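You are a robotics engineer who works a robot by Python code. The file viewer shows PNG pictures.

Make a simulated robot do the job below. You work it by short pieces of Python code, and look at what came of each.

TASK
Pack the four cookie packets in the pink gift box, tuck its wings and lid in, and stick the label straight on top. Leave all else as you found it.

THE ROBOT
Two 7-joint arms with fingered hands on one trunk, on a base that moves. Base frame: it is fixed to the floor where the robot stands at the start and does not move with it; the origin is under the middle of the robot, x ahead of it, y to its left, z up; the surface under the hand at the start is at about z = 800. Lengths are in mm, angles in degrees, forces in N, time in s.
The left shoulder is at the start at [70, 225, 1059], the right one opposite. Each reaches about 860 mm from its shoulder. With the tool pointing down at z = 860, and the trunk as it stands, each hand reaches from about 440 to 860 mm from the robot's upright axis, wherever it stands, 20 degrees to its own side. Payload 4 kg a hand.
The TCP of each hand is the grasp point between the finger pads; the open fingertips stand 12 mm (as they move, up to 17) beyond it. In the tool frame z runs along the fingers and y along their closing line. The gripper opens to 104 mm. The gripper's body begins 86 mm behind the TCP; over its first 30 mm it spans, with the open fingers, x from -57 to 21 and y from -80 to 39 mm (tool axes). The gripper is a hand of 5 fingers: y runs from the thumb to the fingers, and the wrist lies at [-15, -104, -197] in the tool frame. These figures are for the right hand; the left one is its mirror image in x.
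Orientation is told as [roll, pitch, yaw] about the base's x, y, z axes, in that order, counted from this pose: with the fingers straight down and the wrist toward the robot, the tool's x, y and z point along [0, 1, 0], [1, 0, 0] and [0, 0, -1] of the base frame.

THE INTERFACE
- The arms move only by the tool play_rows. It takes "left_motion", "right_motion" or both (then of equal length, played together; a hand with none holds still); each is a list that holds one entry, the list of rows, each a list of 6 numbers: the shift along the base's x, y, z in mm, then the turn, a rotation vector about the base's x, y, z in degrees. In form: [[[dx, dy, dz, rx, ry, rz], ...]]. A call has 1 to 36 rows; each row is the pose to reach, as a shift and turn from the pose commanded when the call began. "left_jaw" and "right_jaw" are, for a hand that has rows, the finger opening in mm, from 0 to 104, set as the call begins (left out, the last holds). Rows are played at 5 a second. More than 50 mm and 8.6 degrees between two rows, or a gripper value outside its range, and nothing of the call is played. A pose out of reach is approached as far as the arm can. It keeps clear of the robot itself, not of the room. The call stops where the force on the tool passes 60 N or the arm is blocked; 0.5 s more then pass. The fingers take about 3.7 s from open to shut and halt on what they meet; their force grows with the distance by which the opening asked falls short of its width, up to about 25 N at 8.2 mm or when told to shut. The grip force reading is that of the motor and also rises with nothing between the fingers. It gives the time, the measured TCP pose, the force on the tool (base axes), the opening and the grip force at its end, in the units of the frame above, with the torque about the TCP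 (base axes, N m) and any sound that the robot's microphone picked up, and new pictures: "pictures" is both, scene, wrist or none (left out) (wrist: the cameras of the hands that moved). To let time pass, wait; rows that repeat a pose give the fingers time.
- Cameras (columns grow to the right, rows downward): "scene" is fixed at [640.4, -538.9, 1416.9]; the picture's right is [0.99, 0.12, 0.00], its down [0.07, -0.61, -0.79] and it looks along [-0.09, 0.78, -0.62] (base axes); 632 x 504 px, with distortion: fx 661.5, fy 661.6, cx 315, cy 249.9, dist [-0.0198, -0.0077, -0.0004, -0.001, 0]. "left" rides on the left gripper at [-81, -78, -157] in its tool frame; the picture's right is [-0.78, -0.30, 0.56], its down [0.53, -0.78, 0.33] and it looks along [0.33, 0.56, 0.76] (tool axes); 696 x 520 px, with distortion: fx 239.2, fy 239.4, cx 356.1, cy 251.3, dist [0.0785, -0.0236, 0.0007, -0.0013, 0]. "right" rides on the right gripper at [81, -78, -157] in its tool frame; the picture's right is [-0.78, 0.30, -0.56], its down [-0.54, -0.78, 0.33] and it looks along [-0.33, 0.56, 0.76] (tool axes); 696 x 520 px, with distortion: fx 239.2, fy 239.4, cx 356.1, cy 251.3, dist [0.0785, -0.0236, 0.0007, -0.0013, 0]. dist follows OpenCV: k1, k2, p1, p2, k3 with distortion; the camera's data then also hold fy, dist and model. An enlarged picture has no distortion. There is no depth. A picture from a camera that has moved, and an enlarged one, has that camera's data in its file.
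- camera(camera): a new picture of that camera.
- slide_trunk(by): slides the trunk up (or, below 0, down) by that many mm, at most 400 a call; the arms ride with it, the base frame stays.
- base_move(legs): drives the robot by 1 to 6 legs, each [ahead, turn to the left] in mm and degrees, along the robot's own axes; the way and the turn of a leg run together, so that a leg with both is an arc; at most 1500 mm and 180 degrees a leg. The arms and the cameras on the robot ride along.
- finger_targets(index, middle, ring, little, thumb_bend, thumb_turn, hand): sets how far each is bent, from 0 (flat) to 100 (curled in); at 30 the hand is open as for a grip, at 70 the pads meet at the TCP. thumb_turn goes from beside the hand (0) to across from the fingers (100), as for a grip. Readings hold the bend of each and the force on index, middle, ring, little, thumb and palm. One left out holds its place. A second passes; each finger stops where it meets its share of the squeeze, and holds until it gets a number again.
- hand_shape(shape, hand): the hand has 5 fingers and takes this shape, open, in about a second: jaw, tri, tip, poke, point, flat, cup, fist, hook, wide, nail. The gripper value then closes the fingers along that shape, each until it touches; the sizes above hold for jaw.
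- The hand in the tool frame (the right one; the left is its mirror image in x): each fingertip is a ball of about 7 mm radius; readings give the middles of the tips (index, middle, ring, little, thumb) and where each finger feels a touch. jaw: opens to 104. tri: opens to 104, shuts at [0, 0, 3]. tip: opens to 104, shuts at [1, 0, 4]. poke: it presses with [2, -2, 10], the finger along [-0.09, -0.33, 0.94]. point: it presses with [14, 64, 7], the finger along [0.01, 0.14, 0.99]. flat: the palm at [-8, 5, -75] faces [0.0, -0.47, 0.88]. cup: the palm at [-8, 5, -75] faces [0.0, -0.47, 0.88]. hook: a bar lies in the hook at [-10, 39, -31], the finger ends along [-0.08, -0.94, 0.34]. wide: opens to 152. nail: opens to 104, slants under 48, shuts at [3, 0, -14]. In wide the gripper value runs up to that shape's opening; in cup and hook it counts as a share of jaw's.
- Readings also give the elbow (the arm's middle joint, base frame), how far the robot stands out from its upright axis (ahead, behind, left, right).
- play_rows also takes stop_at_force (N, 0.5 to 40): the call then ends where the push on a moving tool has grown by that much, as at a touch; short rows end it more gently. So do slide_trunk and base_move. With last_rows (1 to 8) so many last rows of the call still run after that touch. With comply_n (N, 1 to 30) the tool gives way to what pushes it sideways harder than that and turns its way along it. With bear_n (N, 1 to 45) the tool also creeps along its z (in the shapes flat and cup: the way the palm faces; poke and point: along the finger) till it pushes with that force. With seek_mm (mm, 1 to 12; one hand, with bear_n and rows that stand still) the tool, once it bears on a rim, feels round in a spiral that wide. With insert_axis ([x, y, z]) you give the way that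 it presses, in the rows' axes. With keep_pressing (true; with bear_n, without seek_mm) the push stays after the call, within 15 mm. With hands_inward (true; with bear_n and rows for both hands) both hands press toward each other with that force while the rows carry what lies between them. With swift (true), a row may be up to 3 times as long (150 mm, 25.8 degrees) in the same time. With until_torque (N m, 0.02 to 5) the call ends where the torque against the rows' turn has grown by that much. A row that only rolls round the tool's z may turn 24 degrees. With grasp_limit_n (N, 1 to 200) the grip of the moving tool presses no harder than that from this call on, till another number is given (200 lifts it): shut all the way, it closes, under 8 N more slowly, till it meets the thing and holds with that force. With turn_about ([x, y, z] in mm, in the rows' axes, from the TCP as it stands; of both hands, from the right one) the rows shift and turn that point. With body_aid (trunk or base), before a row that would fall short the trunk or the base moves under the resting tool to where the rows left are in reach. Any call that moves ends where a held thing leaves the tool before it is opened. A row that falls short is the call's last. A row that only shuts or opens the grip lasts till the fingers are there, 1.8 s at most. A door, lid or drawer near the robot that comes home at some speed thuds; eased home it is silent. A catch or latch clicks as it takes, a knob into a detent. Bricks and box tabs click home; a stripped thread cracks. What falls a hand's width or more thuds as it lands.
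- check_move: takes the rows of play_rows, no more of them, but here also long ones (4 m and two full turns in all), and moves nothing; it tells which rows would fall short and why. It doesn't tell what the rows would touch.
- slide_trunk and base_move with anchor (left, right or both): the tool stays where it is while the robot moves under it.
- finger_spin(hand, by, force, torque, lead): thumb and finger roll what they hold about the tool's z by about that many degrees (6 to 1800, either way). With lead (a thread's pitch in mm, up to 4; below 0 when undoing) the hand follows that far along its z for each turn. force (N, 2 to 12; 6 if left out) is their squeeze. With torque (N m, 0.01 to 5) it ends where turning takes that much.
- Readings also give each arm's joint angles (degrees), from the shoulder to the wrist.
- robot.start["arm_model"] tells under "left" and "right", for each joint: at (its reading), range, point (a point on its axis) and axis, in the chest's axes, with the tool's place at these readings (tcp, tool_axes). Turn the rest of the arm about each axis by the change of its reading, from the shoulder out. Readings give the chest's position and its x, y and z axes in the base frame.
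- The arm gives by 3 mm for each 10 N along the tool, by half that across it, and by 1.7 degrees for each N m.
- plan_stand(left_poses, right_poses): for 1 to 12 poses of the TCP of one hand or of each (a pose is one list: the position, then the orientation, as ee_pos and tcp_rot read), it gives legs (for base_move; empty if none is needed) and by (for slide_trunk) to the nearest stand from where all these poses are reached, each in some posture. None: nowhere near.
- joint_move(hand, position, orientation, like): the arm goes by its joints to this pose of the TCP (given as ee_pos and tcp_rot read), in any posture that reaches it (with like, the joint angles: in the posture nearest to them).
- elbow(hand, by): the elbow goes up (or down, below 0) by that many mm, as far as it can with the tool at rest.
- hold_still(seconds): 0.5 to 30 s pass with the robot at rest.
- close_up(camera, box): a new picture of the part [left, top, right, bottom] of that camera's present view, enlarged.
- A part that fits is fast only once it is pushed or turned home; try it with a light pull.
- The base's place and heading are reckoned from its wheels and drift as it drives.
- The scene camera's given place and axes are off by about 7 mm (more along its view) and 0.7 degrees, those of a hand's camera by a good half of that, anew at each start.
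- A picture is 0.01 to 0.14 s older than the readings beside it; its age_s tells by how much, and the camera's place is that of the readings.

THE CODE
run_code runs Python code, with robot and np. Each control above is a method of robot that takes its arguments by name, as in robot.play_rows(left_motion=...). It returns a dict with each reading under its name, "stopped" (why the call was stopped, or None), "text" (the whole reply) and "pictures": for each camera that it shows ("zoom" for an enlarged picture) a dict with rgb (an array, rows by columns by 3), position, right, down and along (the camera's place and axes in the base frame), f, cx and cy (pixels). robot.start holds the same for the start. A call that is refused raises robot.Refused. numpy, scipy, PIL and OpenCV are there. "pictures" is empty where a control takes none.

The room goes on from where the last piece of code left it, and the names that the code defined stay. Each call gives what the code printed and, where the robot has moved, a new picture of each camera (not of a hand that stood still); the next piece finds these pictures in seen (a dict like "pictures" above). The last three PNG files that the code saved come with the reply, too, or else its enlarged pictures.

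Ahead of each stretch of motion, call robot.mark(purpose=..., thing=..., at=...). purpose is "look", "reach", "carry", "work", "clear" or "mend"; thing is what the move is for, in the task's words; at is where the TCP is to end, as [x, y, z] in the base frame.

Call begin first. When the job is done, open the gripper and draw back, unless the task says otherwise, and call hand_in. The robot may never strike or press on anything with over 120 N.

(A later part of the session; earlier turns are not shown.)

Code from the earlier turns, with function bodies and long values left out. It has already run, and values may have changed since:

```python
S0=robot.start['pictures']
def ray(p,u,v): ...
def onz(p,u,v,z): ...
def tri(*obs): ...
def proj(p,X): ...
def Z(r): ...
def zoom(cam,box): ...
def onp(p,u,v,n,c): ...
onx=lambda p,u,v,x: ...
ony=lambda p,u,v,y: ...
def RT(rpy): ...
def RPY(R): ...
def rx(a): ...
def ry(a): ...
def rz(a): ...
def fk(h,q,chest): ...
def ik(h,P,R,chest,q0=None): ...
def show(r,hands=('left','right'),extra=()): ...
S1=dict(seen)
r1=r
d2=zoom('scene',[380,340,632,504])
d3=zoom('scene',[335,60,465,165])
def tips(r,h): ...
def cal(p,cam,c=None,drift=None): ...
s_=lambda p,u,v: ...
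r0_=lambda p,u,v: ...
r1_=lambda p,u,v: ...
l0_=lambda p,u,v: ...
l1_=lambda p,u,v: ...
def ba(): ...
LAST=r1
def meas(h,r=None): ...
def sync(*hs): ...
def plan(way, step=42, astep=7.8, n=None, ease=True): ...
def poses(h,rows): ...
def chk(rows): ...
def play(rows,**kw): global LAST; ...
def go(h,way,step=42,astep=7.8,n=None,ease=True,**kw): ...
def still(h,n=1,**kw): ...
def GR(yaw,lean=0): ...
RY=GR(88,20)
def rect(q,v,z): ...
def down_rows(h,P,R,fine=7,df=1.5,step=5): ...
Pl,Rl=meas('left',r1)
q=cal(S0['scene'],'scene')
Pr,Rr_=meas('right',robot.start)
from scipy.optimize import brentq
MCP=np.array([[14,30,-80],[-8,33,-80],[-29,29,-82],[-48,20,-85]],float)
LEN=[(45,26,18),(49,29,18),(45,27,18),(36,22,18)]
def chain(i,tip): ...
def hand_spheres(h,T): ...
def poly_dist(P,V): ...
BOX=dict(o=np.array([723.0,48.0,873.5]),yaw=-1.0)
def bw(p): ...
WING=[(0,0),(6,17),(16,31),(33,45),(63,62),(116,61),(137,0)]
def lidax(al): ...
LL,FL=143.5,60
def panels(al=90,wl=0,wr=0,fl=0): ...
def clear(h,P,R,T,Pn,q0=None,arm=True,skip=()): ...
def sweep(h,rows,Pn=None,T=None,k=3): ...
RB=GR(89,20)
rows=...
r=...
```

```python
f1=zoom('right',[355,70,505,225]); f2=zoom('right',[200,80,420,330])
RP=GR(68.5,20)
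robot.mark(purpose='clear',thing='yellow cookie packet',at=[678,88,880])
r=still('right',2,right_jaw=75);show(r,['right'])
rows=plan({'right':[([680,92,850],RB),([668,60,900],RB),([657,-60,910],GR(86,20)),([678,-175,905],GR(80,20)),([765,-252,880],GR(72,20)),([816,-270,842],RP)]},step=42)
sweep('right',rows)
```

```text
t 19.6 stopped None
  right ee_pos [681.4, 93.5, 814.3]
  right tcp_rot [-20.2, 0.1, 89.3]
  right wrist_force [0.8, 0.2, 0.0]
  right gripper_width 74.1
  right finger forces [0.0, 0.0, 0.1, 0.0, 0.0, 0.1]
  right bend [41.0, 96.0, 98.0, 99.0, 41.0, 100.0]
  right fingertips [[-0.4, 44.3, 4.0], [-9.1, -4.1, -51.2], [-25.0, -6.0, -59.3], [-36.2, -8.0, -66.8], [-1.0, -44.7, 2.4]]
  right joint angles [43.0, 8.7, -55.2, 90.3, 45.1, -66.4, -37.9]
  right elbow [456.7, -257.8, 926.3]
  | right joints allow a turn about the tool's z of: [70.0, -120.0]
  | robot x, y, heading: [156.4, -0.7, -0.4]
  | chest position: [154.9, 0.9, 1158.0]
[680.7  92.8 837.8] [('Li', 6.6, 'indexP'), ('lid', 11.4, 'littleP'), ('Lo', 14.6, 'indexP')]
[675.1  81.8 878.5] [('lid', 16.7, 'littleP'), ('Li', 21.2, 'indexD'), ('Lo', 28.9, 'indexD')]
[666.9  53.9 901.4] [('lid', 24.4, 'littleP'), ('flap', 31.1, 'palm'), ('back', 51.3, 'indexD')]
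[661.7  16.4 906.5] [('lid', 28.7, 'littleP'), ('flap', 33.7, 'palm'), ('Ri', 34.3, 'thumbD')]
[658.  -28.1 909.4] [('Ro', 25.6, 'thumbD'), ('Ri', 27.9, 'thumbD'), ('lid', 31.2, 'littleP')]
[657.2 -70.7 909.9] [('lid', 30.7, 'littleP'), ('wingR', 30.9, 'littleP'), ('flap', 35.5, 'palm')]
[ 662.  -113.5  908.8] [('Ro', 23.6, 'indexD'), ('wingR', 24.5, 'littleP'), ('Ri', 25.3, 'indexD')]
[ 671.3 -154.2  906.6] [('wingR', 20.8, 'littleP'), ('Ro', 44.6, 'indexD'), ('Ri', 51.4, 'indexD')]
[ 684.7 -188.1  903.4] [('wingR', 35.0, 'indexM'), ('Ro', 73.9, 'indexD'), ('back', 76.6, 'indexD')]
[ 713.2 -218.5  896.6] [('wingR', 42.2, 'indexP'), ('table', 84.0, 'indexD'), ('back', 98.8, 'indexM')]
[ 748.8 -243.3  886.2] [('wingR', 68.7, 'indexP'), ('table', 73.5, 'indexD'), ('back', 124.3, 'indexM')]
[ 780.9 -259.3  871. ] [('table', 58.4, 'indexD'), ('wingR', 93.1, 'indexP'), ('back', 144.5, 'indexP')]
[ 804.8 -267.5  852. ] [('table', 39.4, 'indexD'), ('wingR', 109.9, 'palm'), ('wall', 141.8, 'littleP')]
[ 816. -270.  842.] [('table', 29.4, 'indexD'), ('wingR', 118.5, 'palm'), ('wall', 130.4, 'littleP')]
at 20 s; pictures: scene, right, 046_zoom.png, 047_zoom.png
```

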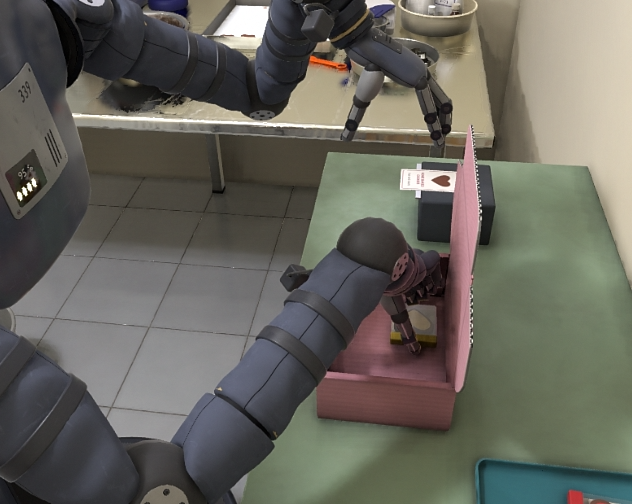

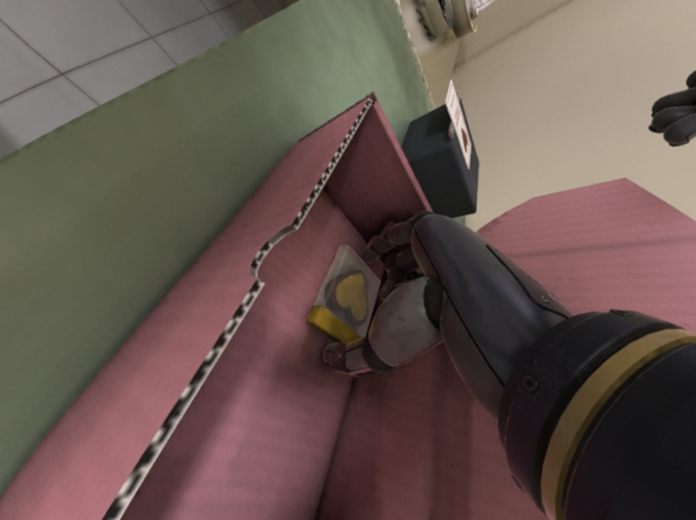

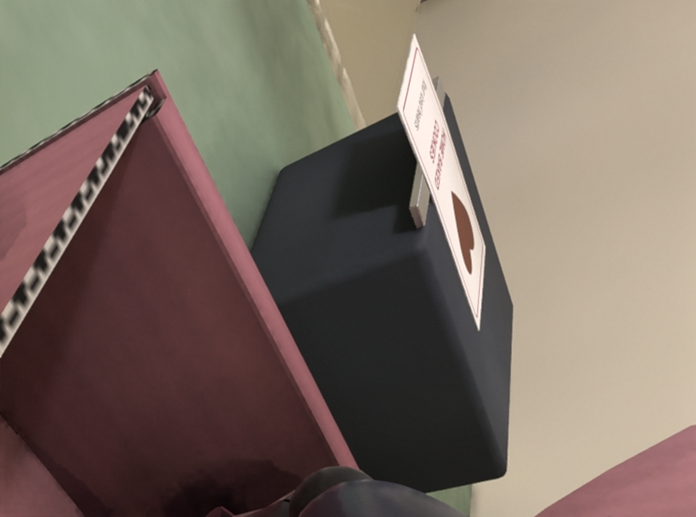

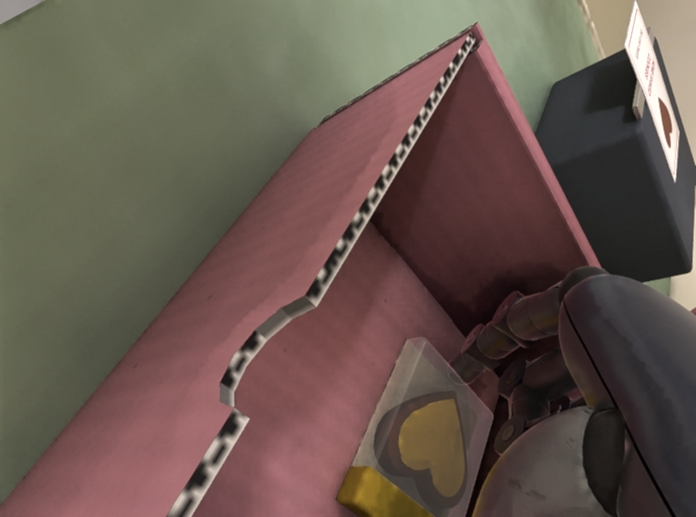

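```python
robot.mark(purpose='reach',thing='pink cookie packet',at=[816,-270,816])
rows=plan({'right':[([680,91,850],RB),([668,60,900],RB),([657,-60,910],GR(86,20)),([678,-175,905],GR(80,20)),([765,-252,880],GR(72,20)),([816,-270,838],RP)]},step=42)
r=play(rows,right_jaw=80);show(r,['right'])
g1=zoom('right',[270,200,450,400]);g2=zoom('right',[260,330,480,520])
```

```text
t 22.9 stopped None
  right ee_pos [816.3, -269.9, 838.5]
  right tcp_rot [-19.9, 0.3, 68.5]
  right wrist_force [-0.2, -0.2, 0.1]
  right gripper_width 78.7
  right finger forces [0.0, 0.0, 0.0, 0.0, 0.0, 0.1]
  right bend [39.0, 93.0, 95.0, 96.0, 39.0, 99.0]
  right fingertips [[0.3, 47.7, 4.0], [-8.4, -3.7, -47.5], [-24.2, -6.1, -56.4], [-35.1, -8.0, -61.7], [0.6, -48.0, 3.3]]
  right joint angles [44.9, 35.9, -31.4, 74.1, 68.5, -66.6, -62.8]
  right elbow [430.6, -411.4, 978.5]
  | right joints allow a turn about the tool's z of: [240.0, -120.0]
  | robot x, y, heading: [156.3, -0.7, -0.4]
  | chest position: [155.0, 0.7, 1158.1]
at 23 s; pictures: scene, right, 051_zoom.png, 052_zoom.png
```

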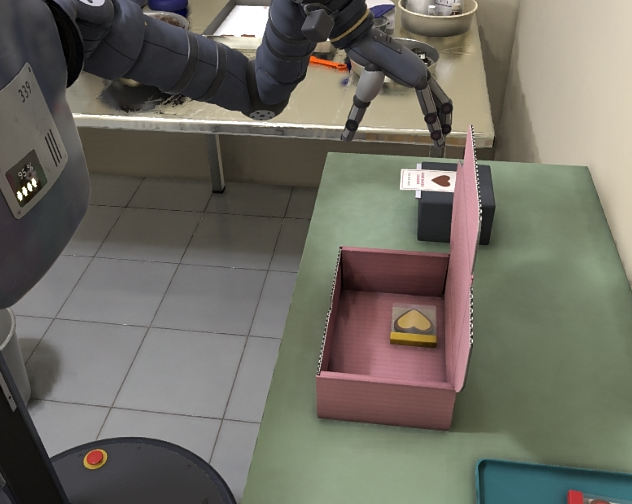

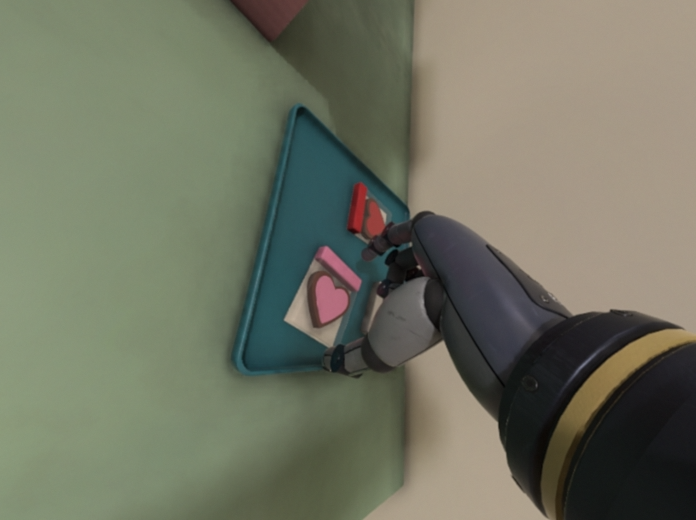

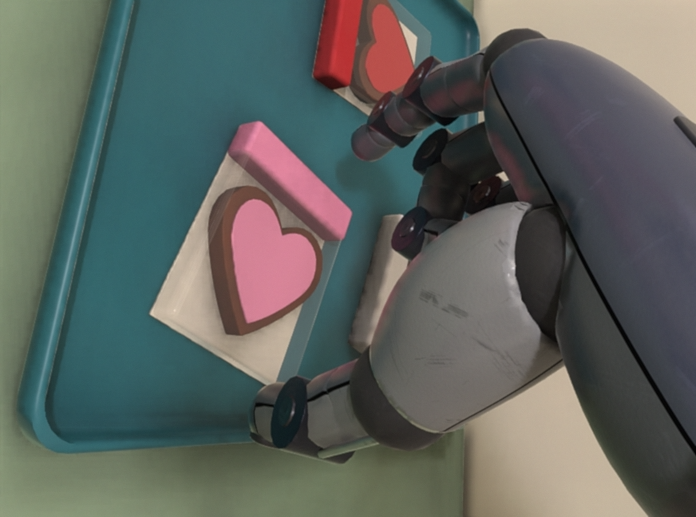

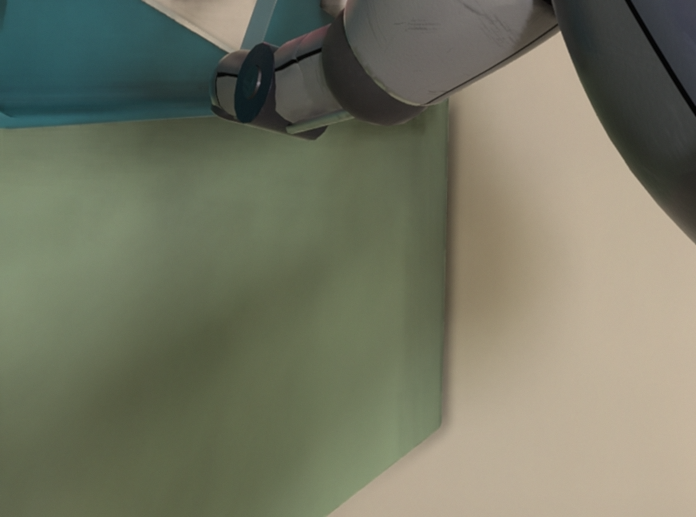

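```python
q=cal(g1,'right')
print(onz(q,150,314,806),onz(q,265,384,806),onz(q,259,121,817),onz(q,353,212,817),onz(q,170,315,816))
print('rim',[onz(q,*uv,812) for uv in [(70,442),(240,433),(70,451),(240,441)]],'floor edge',[onz(q,*uv,805) for uv in [(70,421),(240,418)]])
qs=cal(zoom('scene',[370,280,460,360]),'scene')
```

```text
[ 775.9 -293.   806. ] [ 826.2 -311.8  806. ] [ 798.3 -228.5  817. ] [ 853.3 -248.2  817. ] [ 775.2 -292.9  816. ]
rim [array([ 754.7, -324.3,  812. ]), array([ 811.3, -325.2,  812. ]), array([ 755.2, -326.3,  812. ]), array([ 811.7, -327.5,  812. ])] floor edge [array([ 757.9, -320.7,  805. ]), array([ 817.4, -322.1,  805. ])]
at 23 s; pictures: 054_zoom.png
```

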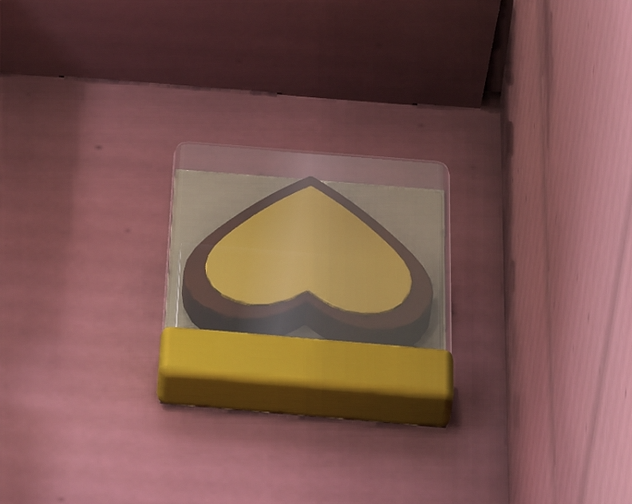

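```python
print([onz(qs,*uv,804) for uv in [(160,404),(447,427),(177,170),(443,190),(60,76),(500,108),(508,480)]])
RP=GR(69.8,20)
r=go('right',[([813.5,-269.5,829],RP),([813.2,-269.5,816.8],RP)],step=8,right_jaw=76,stop_at_force=3);show(r,['right'])
if r['right_ee_pos'][2]<818.5:
    r=play({'right':np.array([[0,0,-0.3,0,0,0]]*3)},right_jaw=0);show(r,['right'])
```

```text
[array([653.,  58., 804.]), array([710.9,  57.7, 804. ]), array([654.4, 128.1, 804. ]), array([711.5, 127.7, 804. ]), array([627.7, 156. , 804. ]), array([724.6, 155.4, 804. ]), array([722.6,  44.5, 804. ])]
t 24.2 stopped None
  right ee_pos [814.7, -269.4, 817.2]
  right tcp_rot [-19.9, 0.2, 69.4]
  right wrist_force [0.0, 0.1, -0.1]
  right gripper_width 75.6
  right finger forces [0.1, 0.0, 0.0, 0.0, 0.1, 0.0]
  right bend [40.0, 93.0, 95.0, 96.0, 41.0, 99.0]
  right fingertips [[-0.6, 45.7, 4.1], [-9.1, -4.0, -47.5], [-25.0, -7.2, -54.7], [-35.1, -8.0, -61.7], [-0.1, -45.9, 2.8]]
  right joint angles [43.0, 35.3, -31.5, 72.7, 68.8, -64.6, -65.5]
  right elbow [425.9, -408.5, 969.4]
  | right joints allow a turn about the tool's z of: [240.0, -110.0]
  | robot x, y, heading: [156.4, -0.7, -0.4]
  | chest position: [155.0, 0.7, 1158.1]
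t 25.7 stopped None
  right ee_pos [814.7, -269.6, 817.5]
  right tcp_rot [-19.9, 0.2, 69.4]
  right wrist_force [-0.3, -0.7, -0.2]
  right gripper_width 65.0
  right finger forces [4.8, 0.1, 0.1, 0.0, 4.8, 0.1]
  right bend [45.0, 98.0, 99.0, 100.0, 43.0, 100.0]
  right fingertips [[-0.6, 39.3, 3.7], [-9.0, -3.5, -54.3], [-25.4, -7.1, -62.6], [-35.8, -8.1, -67.8], [0.4, -42.0, 3.4]]
  right joint angles [43.0, 35.3, -31.5, 72.8, 68.8, -64.6, -65.5]
  right elbow [425.9, -408.5, 969.4]
  | right_touch: [[-0.2, 34.7, 4.7], -, -, -, [0.1, -36.3, 3.0]]
  | right joints allow a turn about the tool's z of: [240.0, -110.0]
  | robot x, y, heading: [156.4, -0.7, -0.4]
  | chest position: [155.0, 0.7, 1158.1]
at 26 s; pictures: scene, right
```

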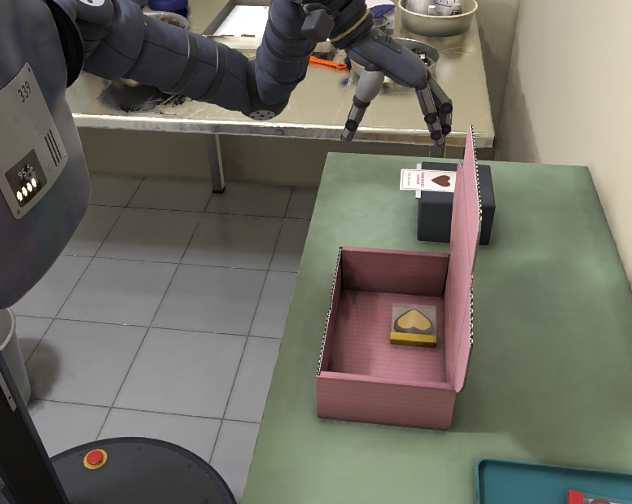

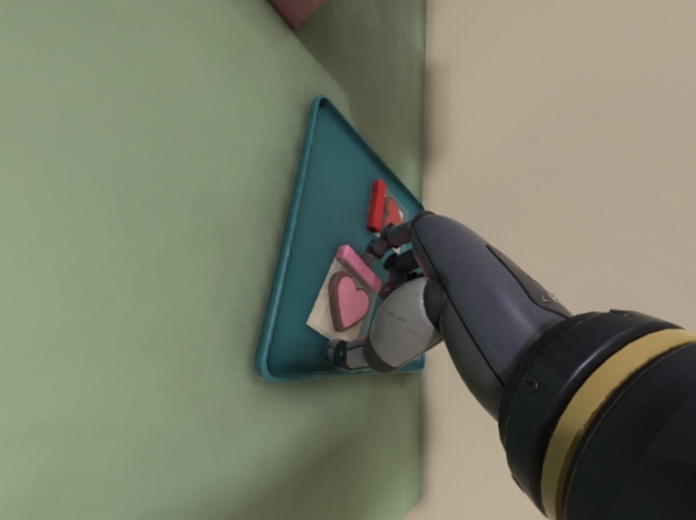

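```python
robot.mark(purpose='carry',thing='pink cookie packet',at=[683.5,1.5,816])
rows=plan({'right':[([810,-268,842],RP),([755,-243,885],GR(74,20)),([678,-172,910],GR(82,20)),([658,-85,913],RB),([672,-8,903],RB),([683,2,862],RB),([683.5,1.5,822],RB)]},step=40)
sweep('right',rows,k=2)
```

```text
[ 810.8 -268.4  838.7] [('table', 25.6, 'thumbD'), ('wingR', 115.3, 'palm')]
[ 789.  -259.4  866.4] [('table', 53.4, 'thumbD'), ('wingR', 96.0, 'indexP')]
[ 754.5 -242.7  885.2] [('wingR', 70.2, 'indexP'), ('table', 72.2, 'thumbD')]
[ 722.6 -221.3  897.7] [('wingR', 44.1, 'indexP'), ('table', 84.6, 'thumbD')]
[ 692.2 -193.8  906.7] [('wingR', 34.1, 'indexM'), ('Ro', 83.9, 'indexM')]
[ 674.2 -162.6  910.6] [('wingR', 25.3, 'littleP'), ('Ro', 58.0, 'indexD')]
[ 662.8 -124.3  912.3] [('wingR', 24.9, 'littleP'), ('Ro', 31.9, 'indexD')]
[658.  -84.2 913. ] [('Ri', 30.4, 'indexD'), ('wingR', 31.1, 'littleP')]
[663.1 -39.4 910.3] [('lid', 26.8, 'littleP'), ('Ro', 27.6, 'thumbD')]
[672.2  -7.7 902.8] [('lid', 18.3, 'littleP'), ('Ri', 18.4, 'thumbD')]
[682.8   1.9 865.4] [('Ri', 7.4, 'thumbD'), ('lid', 7.9, 'littleP')]
[683.4   1.9 836.1] [('Ri', 5.5, 'thumbM'), ('lid', 7.2, 'littleP')]
[683.5   1.5 822. ] [('Ri', 5.1, 'thumbM'), ('lid', 7.1, 'littleP')]
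at 26 s; pictures: none, as the robot has not moved
```

```python
r=play(rows);show(r,['right'])
if not r['stopped']:
    r=play({'right':np.array([[0,0,-z,0,0,0] for z in (2.5,4.5,6)])},stop_at_force=2.5);show(r,['right'])
    if r['right_ee_pos'][2]<818:
        robot.mark(purpose='clear',thing='pink cookie packet',at=[683,2,865])
        r=still('right',2,right_jaw=73);show(r,['right'])
```

```text
t 28.8 stopped None
  right ee_pos [683.2, 3.1, 820.5]
  right tcp_rot [-19.9, 0.2, 88.9]
  right wrist_force [1.2, 0.3, -0.9]
  right gripper_width 64.9
  right finger forces [4.9, 0.0, 0.1, 0.0, 4.8, 0.1]
  right bend [45.0, 100.0, 100.0, 100.0, 44.0, 100.0]
  right fingertips [[-0.6, 39.3, 3.7], [-9.0, -2.3, -56.0], [-24.9, -5.8, -63.9], [-37.7, -5.7, -68.9], [0.4, -42.0, 3.4]]
  right joint angles [40.0, 21.3, -49.5, 99.1, 53.1, -68.0, -43.0]
  right elbow [437.3, -329.7, 929.0]
  | right_touch: [[0.0, 35.3, 4.8], -, -, -, [-0.3, -35.9, 3.4]]
  | right joints allow a turn about the tool's z of: [90.0, -170.0]
  | robot x, y, heading: [156.4, -0.7, -0.4]
  | chest position: [155.0, 0.8, 1158.1]
t 29.7 stopped None
  right ee_pos [682.2, 1.4, 816.0]
  right tcp_rot [-20.0, 0.2, 88.9]
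  right wrist_force [-0.1, -0.2, -1.2]
  right gripper_width 64.9
  right finger forces [4.8, 0.1, 0.1, 0.1, 4.9, 0.1]
  right bend [45.0, 100.0, 100.0, 100.0, 44.0, 100.0]
  right fingertips [[-0.6, 39.3, 3.7], [-9.0, -2.3, -56.0], [-24.9, -5.8, -63.9], [-37.7, -5.7, -68.9], [0.4, -42.0, 3.4]]
  right joint angles [39.6, 21.3, -49.7, 98.6, 53.0, -67.4, -43.5]
  right elbow [432.0, -331.4, 923.6]
  | right_touch: [[-0.3, 35.3, 4.1], -, -, -, [-0.2, -35.8, 2.4]]
  | right joints allow a turn about the tool's z of: [90.0, -170.0]
  | robot x, y, heading: [156.4, -0.7, -0.4]
  | chest position: [155.0, 0.8, 1158.1]
t 31.2 stopped None
  right ee_pos [682.3, 1.6, 815.9]
  right tcp_rot [-20.0, 0.1, 88.9]
  right wrist_force [0.0, -0.7, 0.0]
  right gripper_width 70.2
  right finger forces [0.1, 0.1, 0.1, 0.1, 0.1, 0.1]
  right bend [42.0, 93.0, 97.0, 97.0, 42.0, 100.0]
  right fingertips [[-0.3, 43.1, 3.6], [-8.4, -4.4, -48.6], [-25.6, -5.8, -58.7], [-37.0, -7.3, -64.0], [-0.6, -44.1, 3.5]]
  right joint angles [39.6, 21.3, -49.7, 98.6, 53.0, -67.3, -43.5]
  right elbow [432.0, -331.4, 923.6]
  | right joints allow a turn about the tool's z of: [90.0, -170.0]
  | robot x, y, heading: [156.4, -0.7, -0.4]
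  | chest position: [154.9, 0.8, 1158.1]
at 31 s; pictures: scene, right
```

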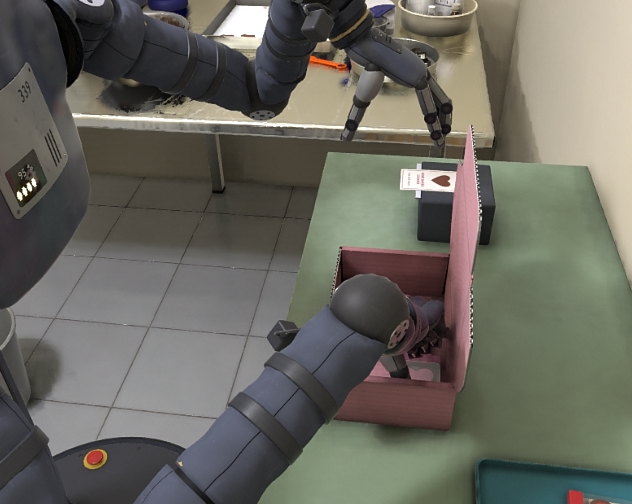

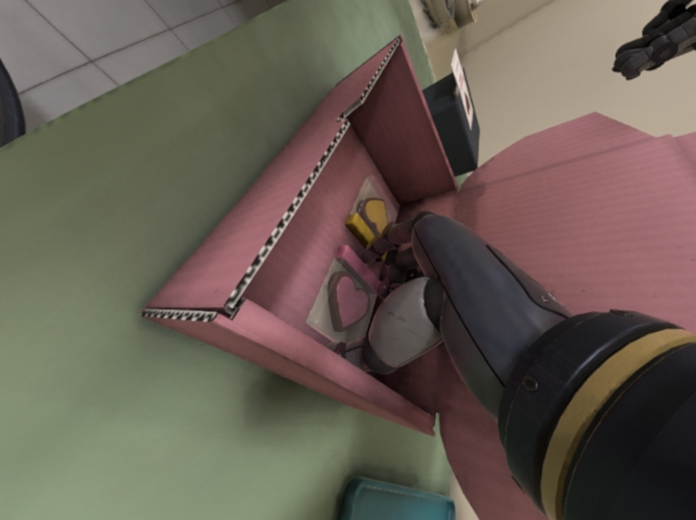

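```python
h1=zoom('right',[125,240,305,380])
RR=GR(-5,0)
wayR=[([682,2,860],RB),([668,-15,905],GR(87,18)),([657,-100,912],GR(78,15)),([680,-190,912],GR(63,12)),([765,-225,900],GR(40,7)),([850,-195,872],GR(12,2)),([873.5,-171,838],RR)]
rows=plan({'right':wayR},step=44,astep=8)
sweep('right',rows,k=2);chk(rows)
```

```text
[683.    1.9 839.5] [('Ri', 4.4, 'thumbM'), ('lid', 6.9, 'littleP')]
[677.3  -1.9 882.6] [('Ri', 5.1, 'thumbD'), ('lid', 11.8, 'littleP')]
[665.8 -22.6 906.8] [('lid', 20.1, 'littleP'), ('Ro', 21.2, 'thumbD')]
[659.1 -64.8 911. ] [('lid', 22.9, 'littleP'), ('wingR', 24.6, 'littleP')]
[ 657.4 -110.1  912. ] [('wingR', 20.7, 'littleP'), ('Ro', 26.8, 'indexD')]
[ 665.9 -156.8  912. ] [('wingR', 23.1, 'littleP'), ('Ro', 52.7, 'indexD')]
[ 680.2 -190.2  912. ] [('wingR', 27.3, 'indexM'), ('lid', 80.9, 'indexP')]
[ 702.4 -207.1  910.1] [('wingR', 32.1, 'indexP'), ('lid', 93.9, 'indexP')]
[ 733.1 -219.6  905.7] [('wingR', 52.5, 'indexP'), ('table', 92.6, 'thumbD')]
[ 762.7 -225.   900.5] [('wingR', 72.4, 'palm'), ('table', 87.4, 'thumbD')]
[ 788.3 -222.1  894.9] [('table', 81.8, 'thumbD'), ('wingR', 84.2, 'camera')]
[ 813.6 -214.   888.2] [('wingR', 54.9, 'camera'), ('table', 75.1, 'thumbD')]
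[ 835.8 -203.5  880. ] [('wingR', 35.1, 'camera'), ('flap', 63.3, 'camera')]
[ 852.2 -193.5  870.3] [('wingR', 29.6, 'camera'), ('lid', 47.5, 'camera')]
[ 864.4 -183.3  856.7] [('wingR', 34.3, 'camera'), ('lid', 43.0, 'camera')]
[ 871.2 -175.   844.2] [('table', 31.0, 'thumbD'), ('wingR', 43.7, 'camera')]
[ 873.5 -171.   838. ] [('table', 24.8, 'thumbD'), ('wingR', 42.9, 'forearm')]
17 rows: every row is in reach
right fingertips at the last pose, as now bent (base frame): [[917.0, -175.0, 834.0], [869.0, -180.0, 886.0], [866.0, -195.0, 896.0], [864.0, -207.0, 902.0], [830.0, -167.0, 835.0]]
at 31 s; pictures: scene, 062_zoom.png
```

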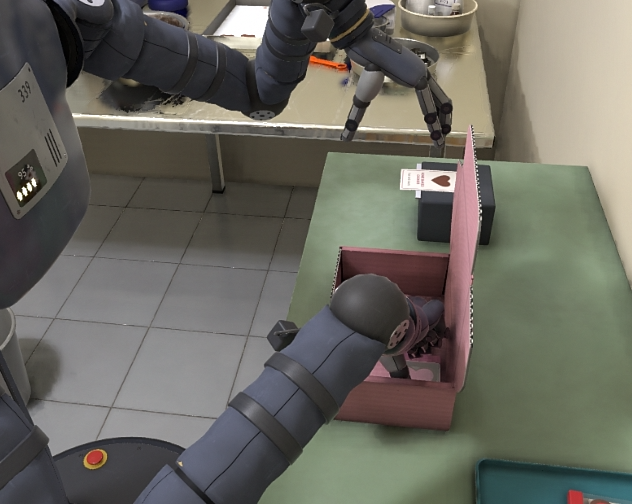

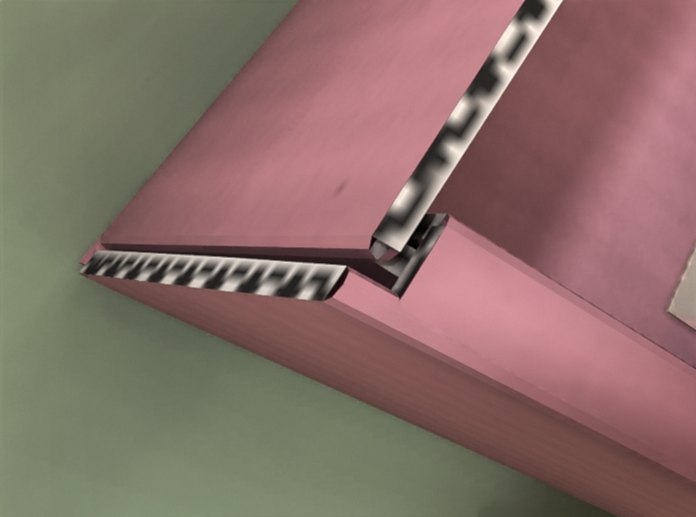

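```python
robot.mark(purpose='reach',thing='red cookie packet',at=[873.5,-171,817])
r=play(rows,right_jaw=77);show(r,['right'])
i1=zoom('right',[270,200,450,400]);i2=zoom('scene',[330,280,470,400])
```

```text
t 35.0 stopped None
  right ee_pos [873.9, -169.8, 838.9]
  right tcp_rot [-0.1, 0.3, -5.2]
  right wrist_force [0.1, 0.5, 0.2]
  right gripper_width 73.8
  right finger forces [0.0, 0.0, 0.0, 0.1, 0.1, 0.1]
  right bend [40.0, 93.0, 95.0, 96.0, 41.0, 99.0]
  right fingertips [[0.0, 45.4, 3.6], [-8.7, -3.6, -47.1], [-25.3, -6.5, -56.4], [-36.8, -8.8, -61.8], [-0.1, -46.0, 2.9]]
  right joint angles [51.8, 13.8, -35.2, 65.4, 17.8, -72.9, 30.5]
  right elbow [489.8, -289.5, 970.7]
  | right joints allow a turn about the tool's z of: [70.0, -70.0]
  | robot x, y, heading: [156.4, -0.7, -0.4]
  | chest position: [155.0, 0.9, 1158.3]
at 35 s; pictures: scene, right, 066_zoom.png, 067_zoom.png
```

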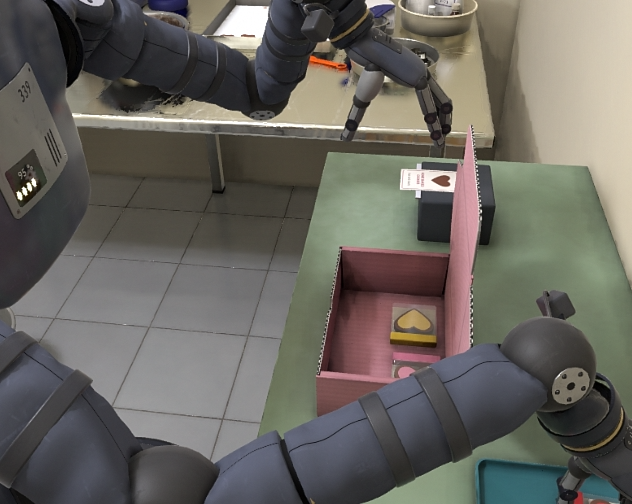

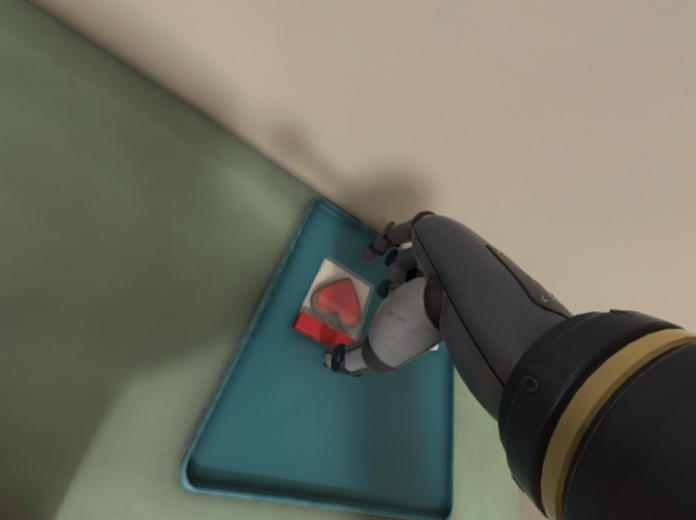

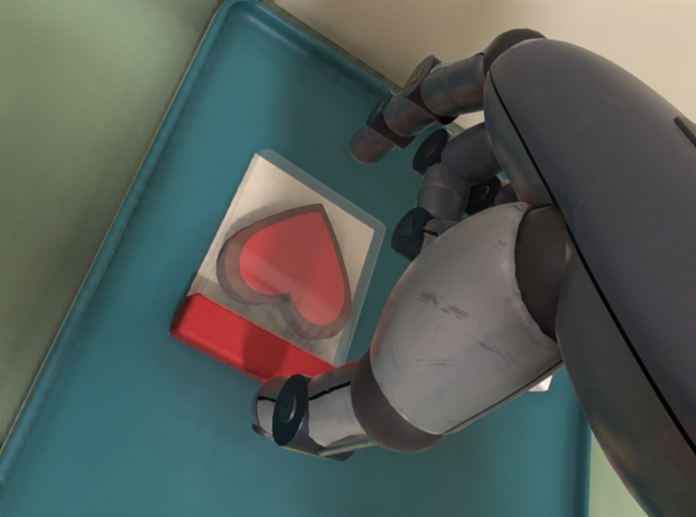

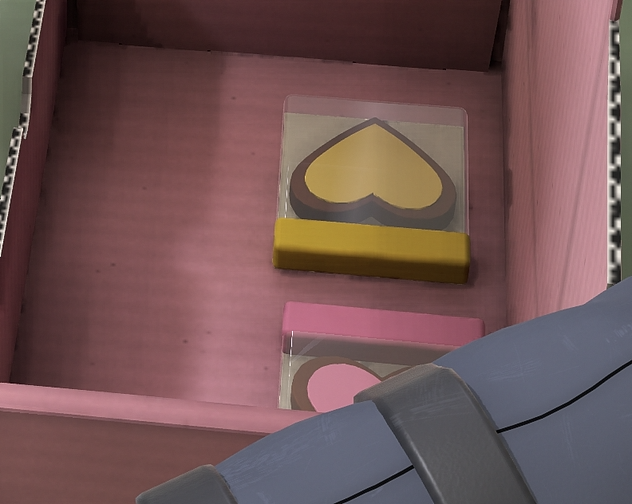

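```python
q=cal(i1,'right');A_=[onz(q,267,149,816),onz(q,387,227,816),onz(q,176,331,816.5),onz(q,255,153,806),onz(q,374,231,806)];print(A_)
cen=(A_[1]+A_[2])/2;e=A_[0]-A_[1];print(cen,np.degrees(np.arctan2(e[1],e[0]))-90)
print('far rim',[onz(q,*uv,812) for uv in [(262,5),(385,88),(268,2),(392,86)]],[onz(q,*uv,805) for uv in [(255,20),(375,105)]])
q=cal(i2,'scene');print('front inner',onz(q,62,40,804),onz(q,10,380,804),'pink',onz(q,287,303,815),onz(q,483,320,815))
if np.linalg.norm(cen[:2]-[873.5,-171])<4:
    r=go('right',[([cen[0],cen[1],829],RR),([cen[0],cen[1],817],RR)],step=8,right_jaw=80,stop_at_force=3);show(r,['right'])
    if r['right_ee_pos'][2]<818.5:
        r=still('right',3,right_jaw=0);show(r,['right'])
```

```text
[array([ 909.6, -146.8,  816. ]), array([ 904.6, -203.9,  816. ]), array([ 840.5, -138.2,  816.5]), array([ 911.4, -146.5,  806. ]), array([ 905.7, -204.9,  806. ])]
[ 872.6 -171.   816.2] -5.013466561673553
far rim [array([ 968.8, -126.5,  812. ]), array([ 967.1, -190.7,  812. ]), array([ 971.9, -128.4,  812. ]), array([ 970.2, -194. ,  812. ])] [array([ 966.2, -128. ,  805. ]), array([ 961.7, -191.9,  805. ])]
front inner [578.6 156.3 804. ] [577.1   5.  804. ] pink [656.8  34.  815. ] [714.3  33.3 815. ]
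t 36.4 stopped None
  right ee_pos [872.9, -170.4, 815.6]
  right tcp_rot [-0.3, 0.2, -5.1]
  right wrist_force [-0.2, -1.4, -0.2]
  right gripper_width 77.8
  right finger forces [0.0, 0.0, 0.0, 0.0, 0.1, 0.1]
  right bend [39.0, 93.0, 95.0, 96.0, 40.0, 99.0]
  right fingertips [[0.4, 47.3, 3.7], [-8.7, -3.6, -47.1], [-25.3, -6.5, -56.4], [-36.8, -8.8, -61.8], [0.5, -48.5, 2.8]]
  right joint angles [50.2, 13.6, -35.4, 64.1, 17.1, -70.3, 30.7]
  right elbow [483.2, -289.6, 964.7]
  | right joints allow a turn about the tool's z of: [60.0, -70.0]
  | robot x, y, heading: [156.4, -0.7, -0.4]
  | chest position: [155.0, 0.8, 1158.3]
t 37.9 stopped None
  right ee_pos [873.0, -170.5, 815.8]
  right tcp_rot [-0.2, 0.1, -5.1]
  right wrist_force [-0.6, -0.3, -0.1]
  right gripper_width 63.9
  right finger forces [5.3, 0.0, 0.0, 0.0, 5.2, 0.1]
  right bend [45.0, 98.0, 99.0, 100.0, 44.0, 100.0]
  right fingertips [[0.8, 39.8, 4.2], [-9.0, -3.8, -54.5], [-25.2, -7.4, -61.7], [-37.1, -6.7, -66.9], [0.1, -41.9, 3.2]]
  right joint angles [50.2, 13.6, -35.4, 64.2, 17.1, -70.3, 30.7]
  right elbow [483.2, -289.6, 964.7]
  | right_touch: [[0.0, 35.4, 3.9], -, -, -, [-0.1, -36.2, 2.8]]
  | right joints allow a turn about the tool's z of: [60.0, -70.0]
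  | robot x, y, heading: [156.4, -0.7, -0.4]
  | chest position: [155.0, 0.8, 1158.3]
at 38 s; pictures: scene, right
```

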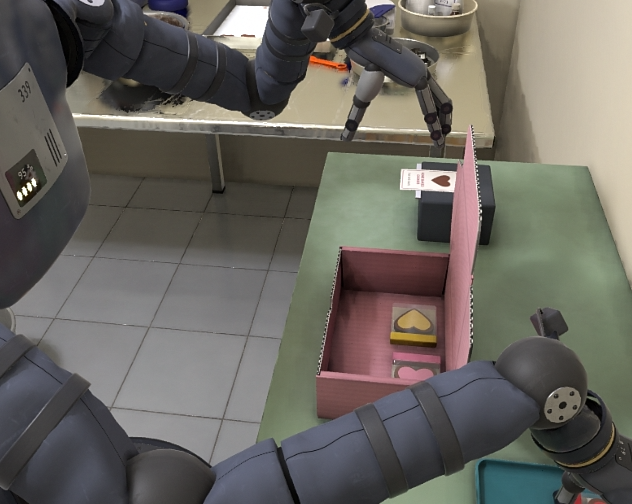

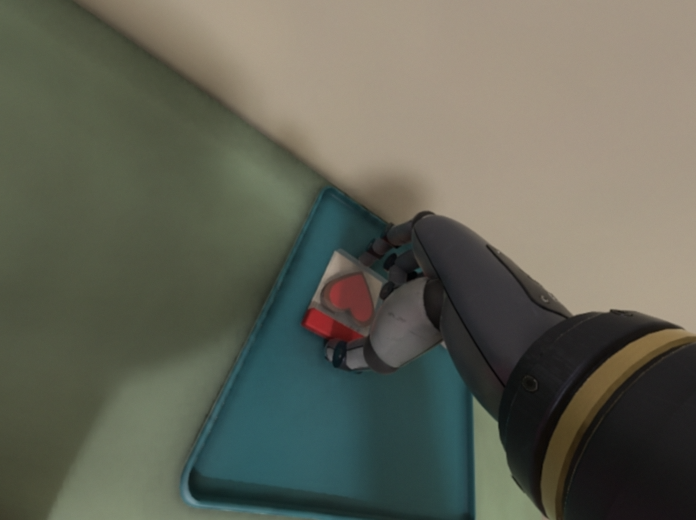

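```python
RF=GR(89,0)
rows=plan({'right':[([871,-174,842],RR),([845,-198,875],GR(14,0)),([760,-228,902],GR(42,0)),([665,-190,913],GR(66,0)),([632,-95,914],GR(82,0)),([625,30,905],RF),([621,88,870],RF),([621,93,822],RF)]},step=42,astep=8)
def minclear(h,rows,Pn=None,T=None):
    q=None;best={}
    for P,R in poses(h,rows):
        o,q=clear(h,P,R,LAST[h+'_fingertips'] if T is None else T,Pn or panels(),q)
        for a,b in o.items():
            if a not in best or b[0]<best[a][0]: best[a]=(float(b[0]),b[1],P.round().tolist())
    L=sorted(best.items(),key=lambda x:x[1][0]);print(L[:4]);return L[0][1][0]
m=minclear('right',rows)
if m>3:
    robot.mark(purpose='carry',thing='red cookie packet',at=[621,93,814.5])
    r=play(rows);show(r,['right'])
    if not r['stopped']:
        r=play({'right':np.array([[0,0,-z,0,0,0] for z in (3,5.5,7.3)])},stop_at_force=2.5);show(r,['right'])
```

```text
[('Li', (8.5, 'indexP', [621.0, 93.0, 822.0])), ('table', (8.8, 'indexD', [621.0, 93.0, 822.0])), ('Lo', (16.5, 'indexP', [621.0, 93.0, 822.0])), ('wingR', (23.1, 'littleP', [644.0, -147.0, 914.0]))]
t 42.8 stopped None
  right ee_pos [622.1, 93.7, 824.7]
  right tcp_rot [0.0, 0.1, 88.7]
  right wrist_force [-0.9, 0.6, -1.2]
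  right gripper_width 63.9
  right finger forces [5.2, 0.0, 0.0, 0.0, 5.0, 0.0]
  right bend [45.0, 100.0, 100.0, 100.0, 44.0, 100.0]
  right fingertips [[0.8, 39.8, 4.2], [-9.2, -3.1, -56.9], [-25.1, -6.2, -63.1], [-35.9, -6.0, -69.3], [0.1, -41.9, 3.2]]
  right joint angles [43.5, 7.5, -52.3, 89.8, 58.9, -78.2, -30.7]
  right elbow [459.3, -253.8, 927.8]
  | right_touch: [[-0.4, 35.3, 3.8], -, -, -, [0.2, -35.9, 3.3]]
  | right joints allow a turn about the tool's z of: [90.0, -100.0]
  | robot x, y, heading: [156.4, -0.7, -0.4]
  | chest position: [155.0, 0.9, 1158.3]
t 43.7 stopped None
  right ee_pos [621.2, 93.3, 814.2]
  right tcp_rot [0.0, 0.0, 88.7]
  right wrist_force [-0.1, 0.4, 1.7]
  right gripper_width 63.9
  right finger forces [5.2, 0.0, 0.1, 0.1, 5.3, 0.0]
  right bend [45.0, 100.0, 100.0, 100.0, 44.0, 100.0]
  right fingertips [[0.8, 39.8, 4.2], [-9.2, -3.1, -56.9], [-25.1, -6.2, -63.1], [-35.9, -6.0, -69.3], [0.1, -41.9, 3.2]]
  right joint angles [42.8, 7.5, -52.6, 89.3, 58.6, -77.3, -31.3]
  right elbow [456.1, -253.0, 924.5]
  | right_touch: [[-0.5, 35.3, 3.2], -, -, -, [-0.1, -36.5, 3.2]]
  | right joints allow a turn about the tool's z of: [90.0, -100.0]
  | robot x, y, heading: [156.4, -0.7, -0.4]
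  | chest position: [154.9, 0.9, 1158.3]
at 44 s; pictures: scene, right
```

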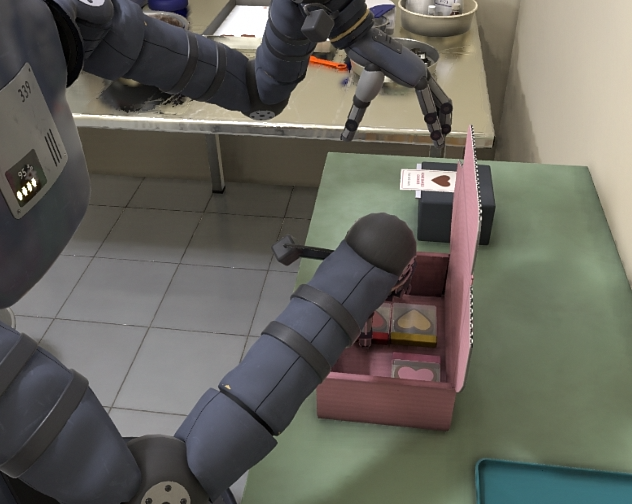

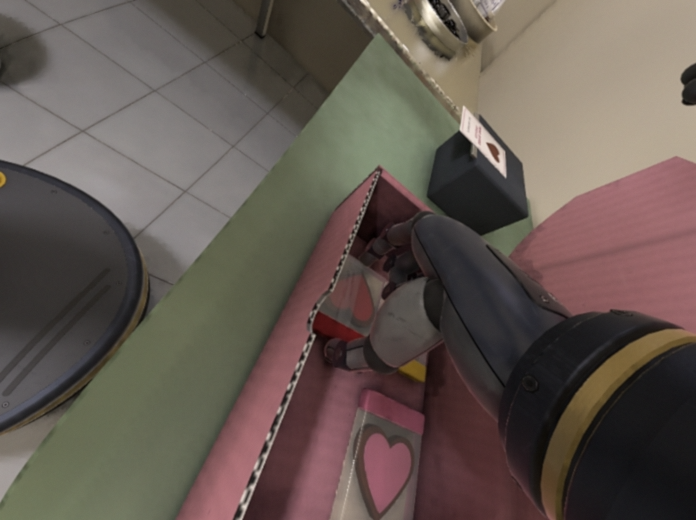

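```python
j1=zoom('right',[410,90,570,240])
robot.mark(purpose='clear',thing='red cookie packet',at=[621,90,865])
r=still('right',2,right_jaw=74);print(r['right_gripper_width'],r['right_finger forces'])
RW=GR(-18,0)
rows=plan({'right':[([621,90,865],RF),([626,30,903],GR(84,0)),([636,-95,908],GR(68,0)),([680,-205,905],GR(47,0)),([790,-270,885],GR(20,0)),([880,-281,860],GR(-5,0)),([912.5,-281,836],RW)]},step=44,astep=8)
m=minclear('right',rows);chk(rows)
if m>3 and max(r['right_finger forces'])<0.5:
    robot.mark(purpose='reach',thing='white cookie packet',at=[913,-281,817])
    r=play(rows);show(r,['right'])
    k1=zoom('right',[290,190,450,380])
```

```text
73.0 [0.0, 0.1, 0.1, 0.1, 0.0, 0.0]
[('Li', (7.6, 'indexM', [621.0, 92.0, 842.0])), ('wall', (14.6, 'indexP', [912.0, -281.0, 836.0])), ('Lo', (15.6, 'indexM', [621.0, 92.0, 842.0])), ('wingR', (20.0, 'littleP', [645.0, -133.0, 908.0]))]
18 rows: every row is in reach
right fingertips at the last pose, as now bent (base frame): [[956.0, -295.0, 833.0], [906.0, -288.0, 884.0], [899.0, -303.0, 892.0], [894.0, -313.0, 899.0], [870.0, -267.0, 833.0]]
t 49.3 stopped None
  right ee_pos [912.4, -280.6, 834.9]
  right tcp_rot [0.0, 0.3, -18.4]
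  right wrist_force [-0.2, 0.2, -0.5]
  right gripper_width 76.5
  right finger forces [0.1, 0.0, 0.0, 0.0, 0.1, 0.0]
  right bend [41.0, 93.0, 95.0, 96.0, 41.0, 99.0]
  right fingertips [[0.2, 43.2, 4.1], [-9.2, -3.9, -46.6], [-25.3, -6.6, -54.8], [-36.3, -7.9, -61.6], [-0.4, -44.7, 3.5]]
  right joint angles [57.5, 16.4, -30.4, 49.2, 16.0, -66.9, 31.4]
  right elbow [506.4, -307.6, 999.2]
  | right joints allow a turn about the tool's z of: [40.0, -50.0]
  | robot x, y, heading: [156.3, -0.7, -0.4]
  | chest position: [154.9, 0.9, 1158.0]
at 49 s; pictures: scene, right, 075_zoom.png, 079_zoom.png
```

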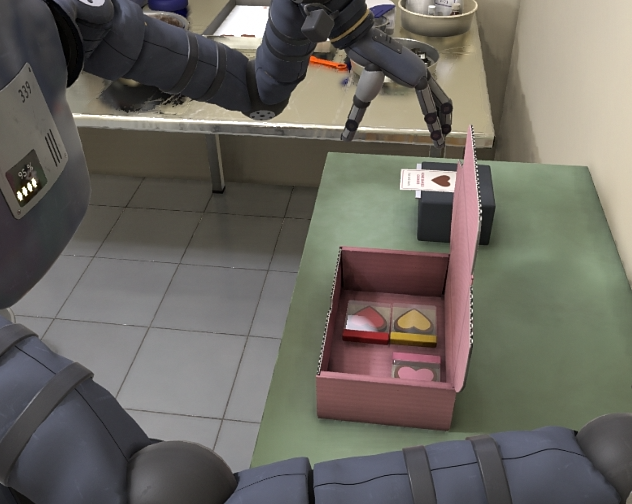

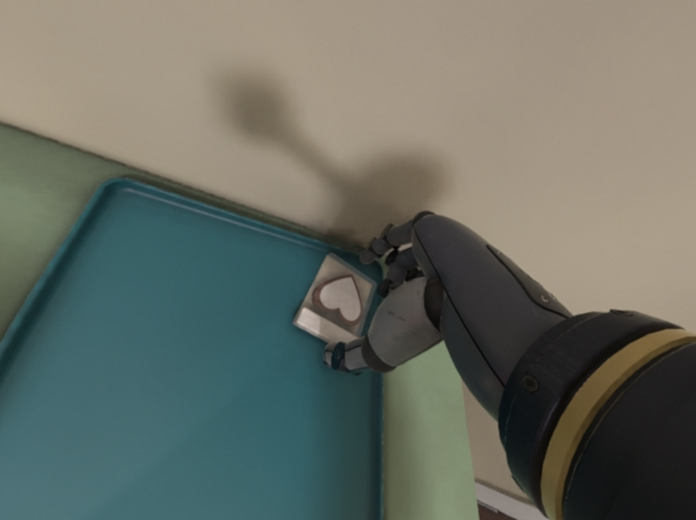

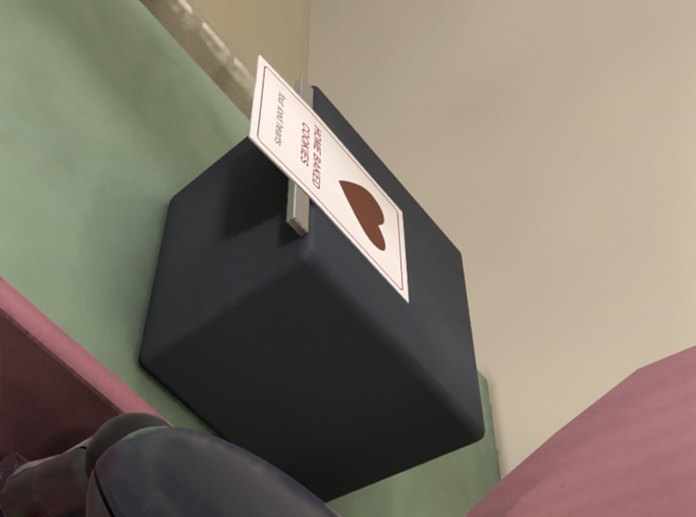

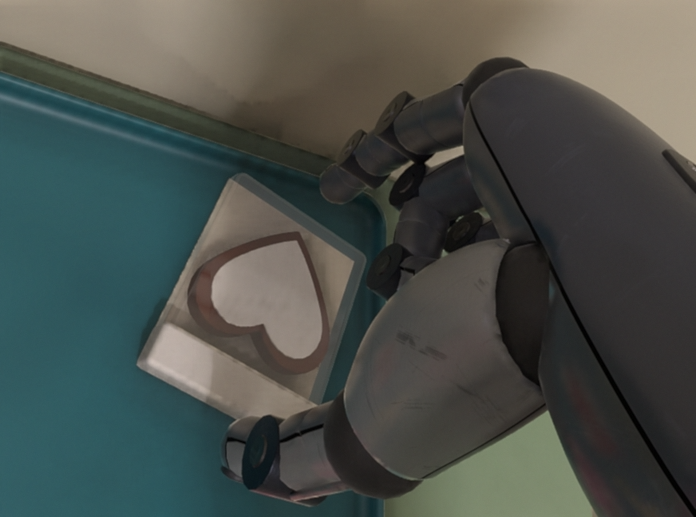

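```python
q=cal(k1,'right');A_=[onz(q,242,172,816),onz(q,368,258,816),onz(q,144,362,816.5)];print(A_)
cen=(A_[1]+A_[2])/2;e=A_[0]-A_[1];yw=np.degrees(np.arctan2(e[1],e[0]))-90;print(cen,yw)
print('far rim',[onz(q,*uv,812) for uv in [(200,146),(310,184)]])
if np.linalg.norm(cen[:2]-[913,-281])<4:
    RW=GR(yw+0.3,0);c=cen[:2]+[0,-0.7]
    r=go('right',[([c[0],c[1],828],RW),([c[0],c[1],817],RW)],step=7,stop_at_force=2.5);show(r,['right'])
    if r['right_ee_pos'][2]<818.5:
        r=still('right',3,right_jaw=0);show(r,['right'])
```

```text
[array([ 953.5, -265.2,  816. ]), array([ 934.5, -319.2,  816. ]), array([ 888.2, -240.3,  816.5])]
[ 911.4 -279.8  816.2] -19.41426963950282
far rim [array([ 960.4, -250.7,  812. ]), array([ 958.7, -295.2,  812. ])]
t 50.6 stopped None
  right ee_pos [911.4, -280.1, 815.0]
  right tcp_rot [0.0, 0.3, -19.2]
  right wrist_force [-0.3, 0.2, -0.4]
  right gripper_width 76.4
  right finger forces [0.3, 0.0, 0.0, 0.0, 0.1, 0.1]
  right bend [41.0, 93.0, 95.0, 96.0, 41.0, 99.0]
  right fingertips [[0.5, 42.3, 5.2], [-9.2, -3.9, -46.6], [-25.3, -6.6, -54.8], [-36.3, -7.9, -61.6], [-0.4, -44.7, 3.5]]
  right joint angles [56.6, 15.6, -30.6, 47.1, 14.8, -64.5, 32.6]
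  right elbow [502.1, -305.9, 994.9]
  | right_touch: [[3.2, 47.2, 6.8], -, -, -, -]
  | right joints allow a turn about the tool's z of: [40.0, -50.0]
  | robot x, y, heading: [156.4, -0.7, -0.4]
  | chest position: [154.8, 0.8, 1158.0]
t 52.1 stopped None
  right ee_pos [911.4, -280.3, 814.8]
  right tcp_rot [0.0, 0.3, -19.2]
  right wrist_force [0.4, 0.0, 0.2]
  right gripper_width 66.6
  right finger forces [5.0, 0.1, 0.0, 0.1, 4.8, 0.0]
  right bend [44.0, 98.0, 99.0, 100.0, 44.0, 100.0]
  right fingertips [[0.7, 40.5, 3.3], [-8.9, -2.7, -54.9], [-24.2, -7.0, -61.7], [-36.1, -7.3, -67.8], [0.1, -40.3, 3.8]]
  right joint angles [56.6, 15.6, -30.6, 47.1, 14.8, -64.5, 32.6]
  right elbow [502.1, -305.9, 994.9]
  | right_touch: [[-0.3, 35.9, 4.0], -, -, -, [-0.3, -34.8, 3.1]]
  | right joints allow a turn about the tool's z of: [40.0, -50.0]
  | robot x, y, heading: [156.4, -0.7, -0.4]
  | chest position: [155.0, 0.8, 1158.0]
at 52 s; pictures: scene, right
```

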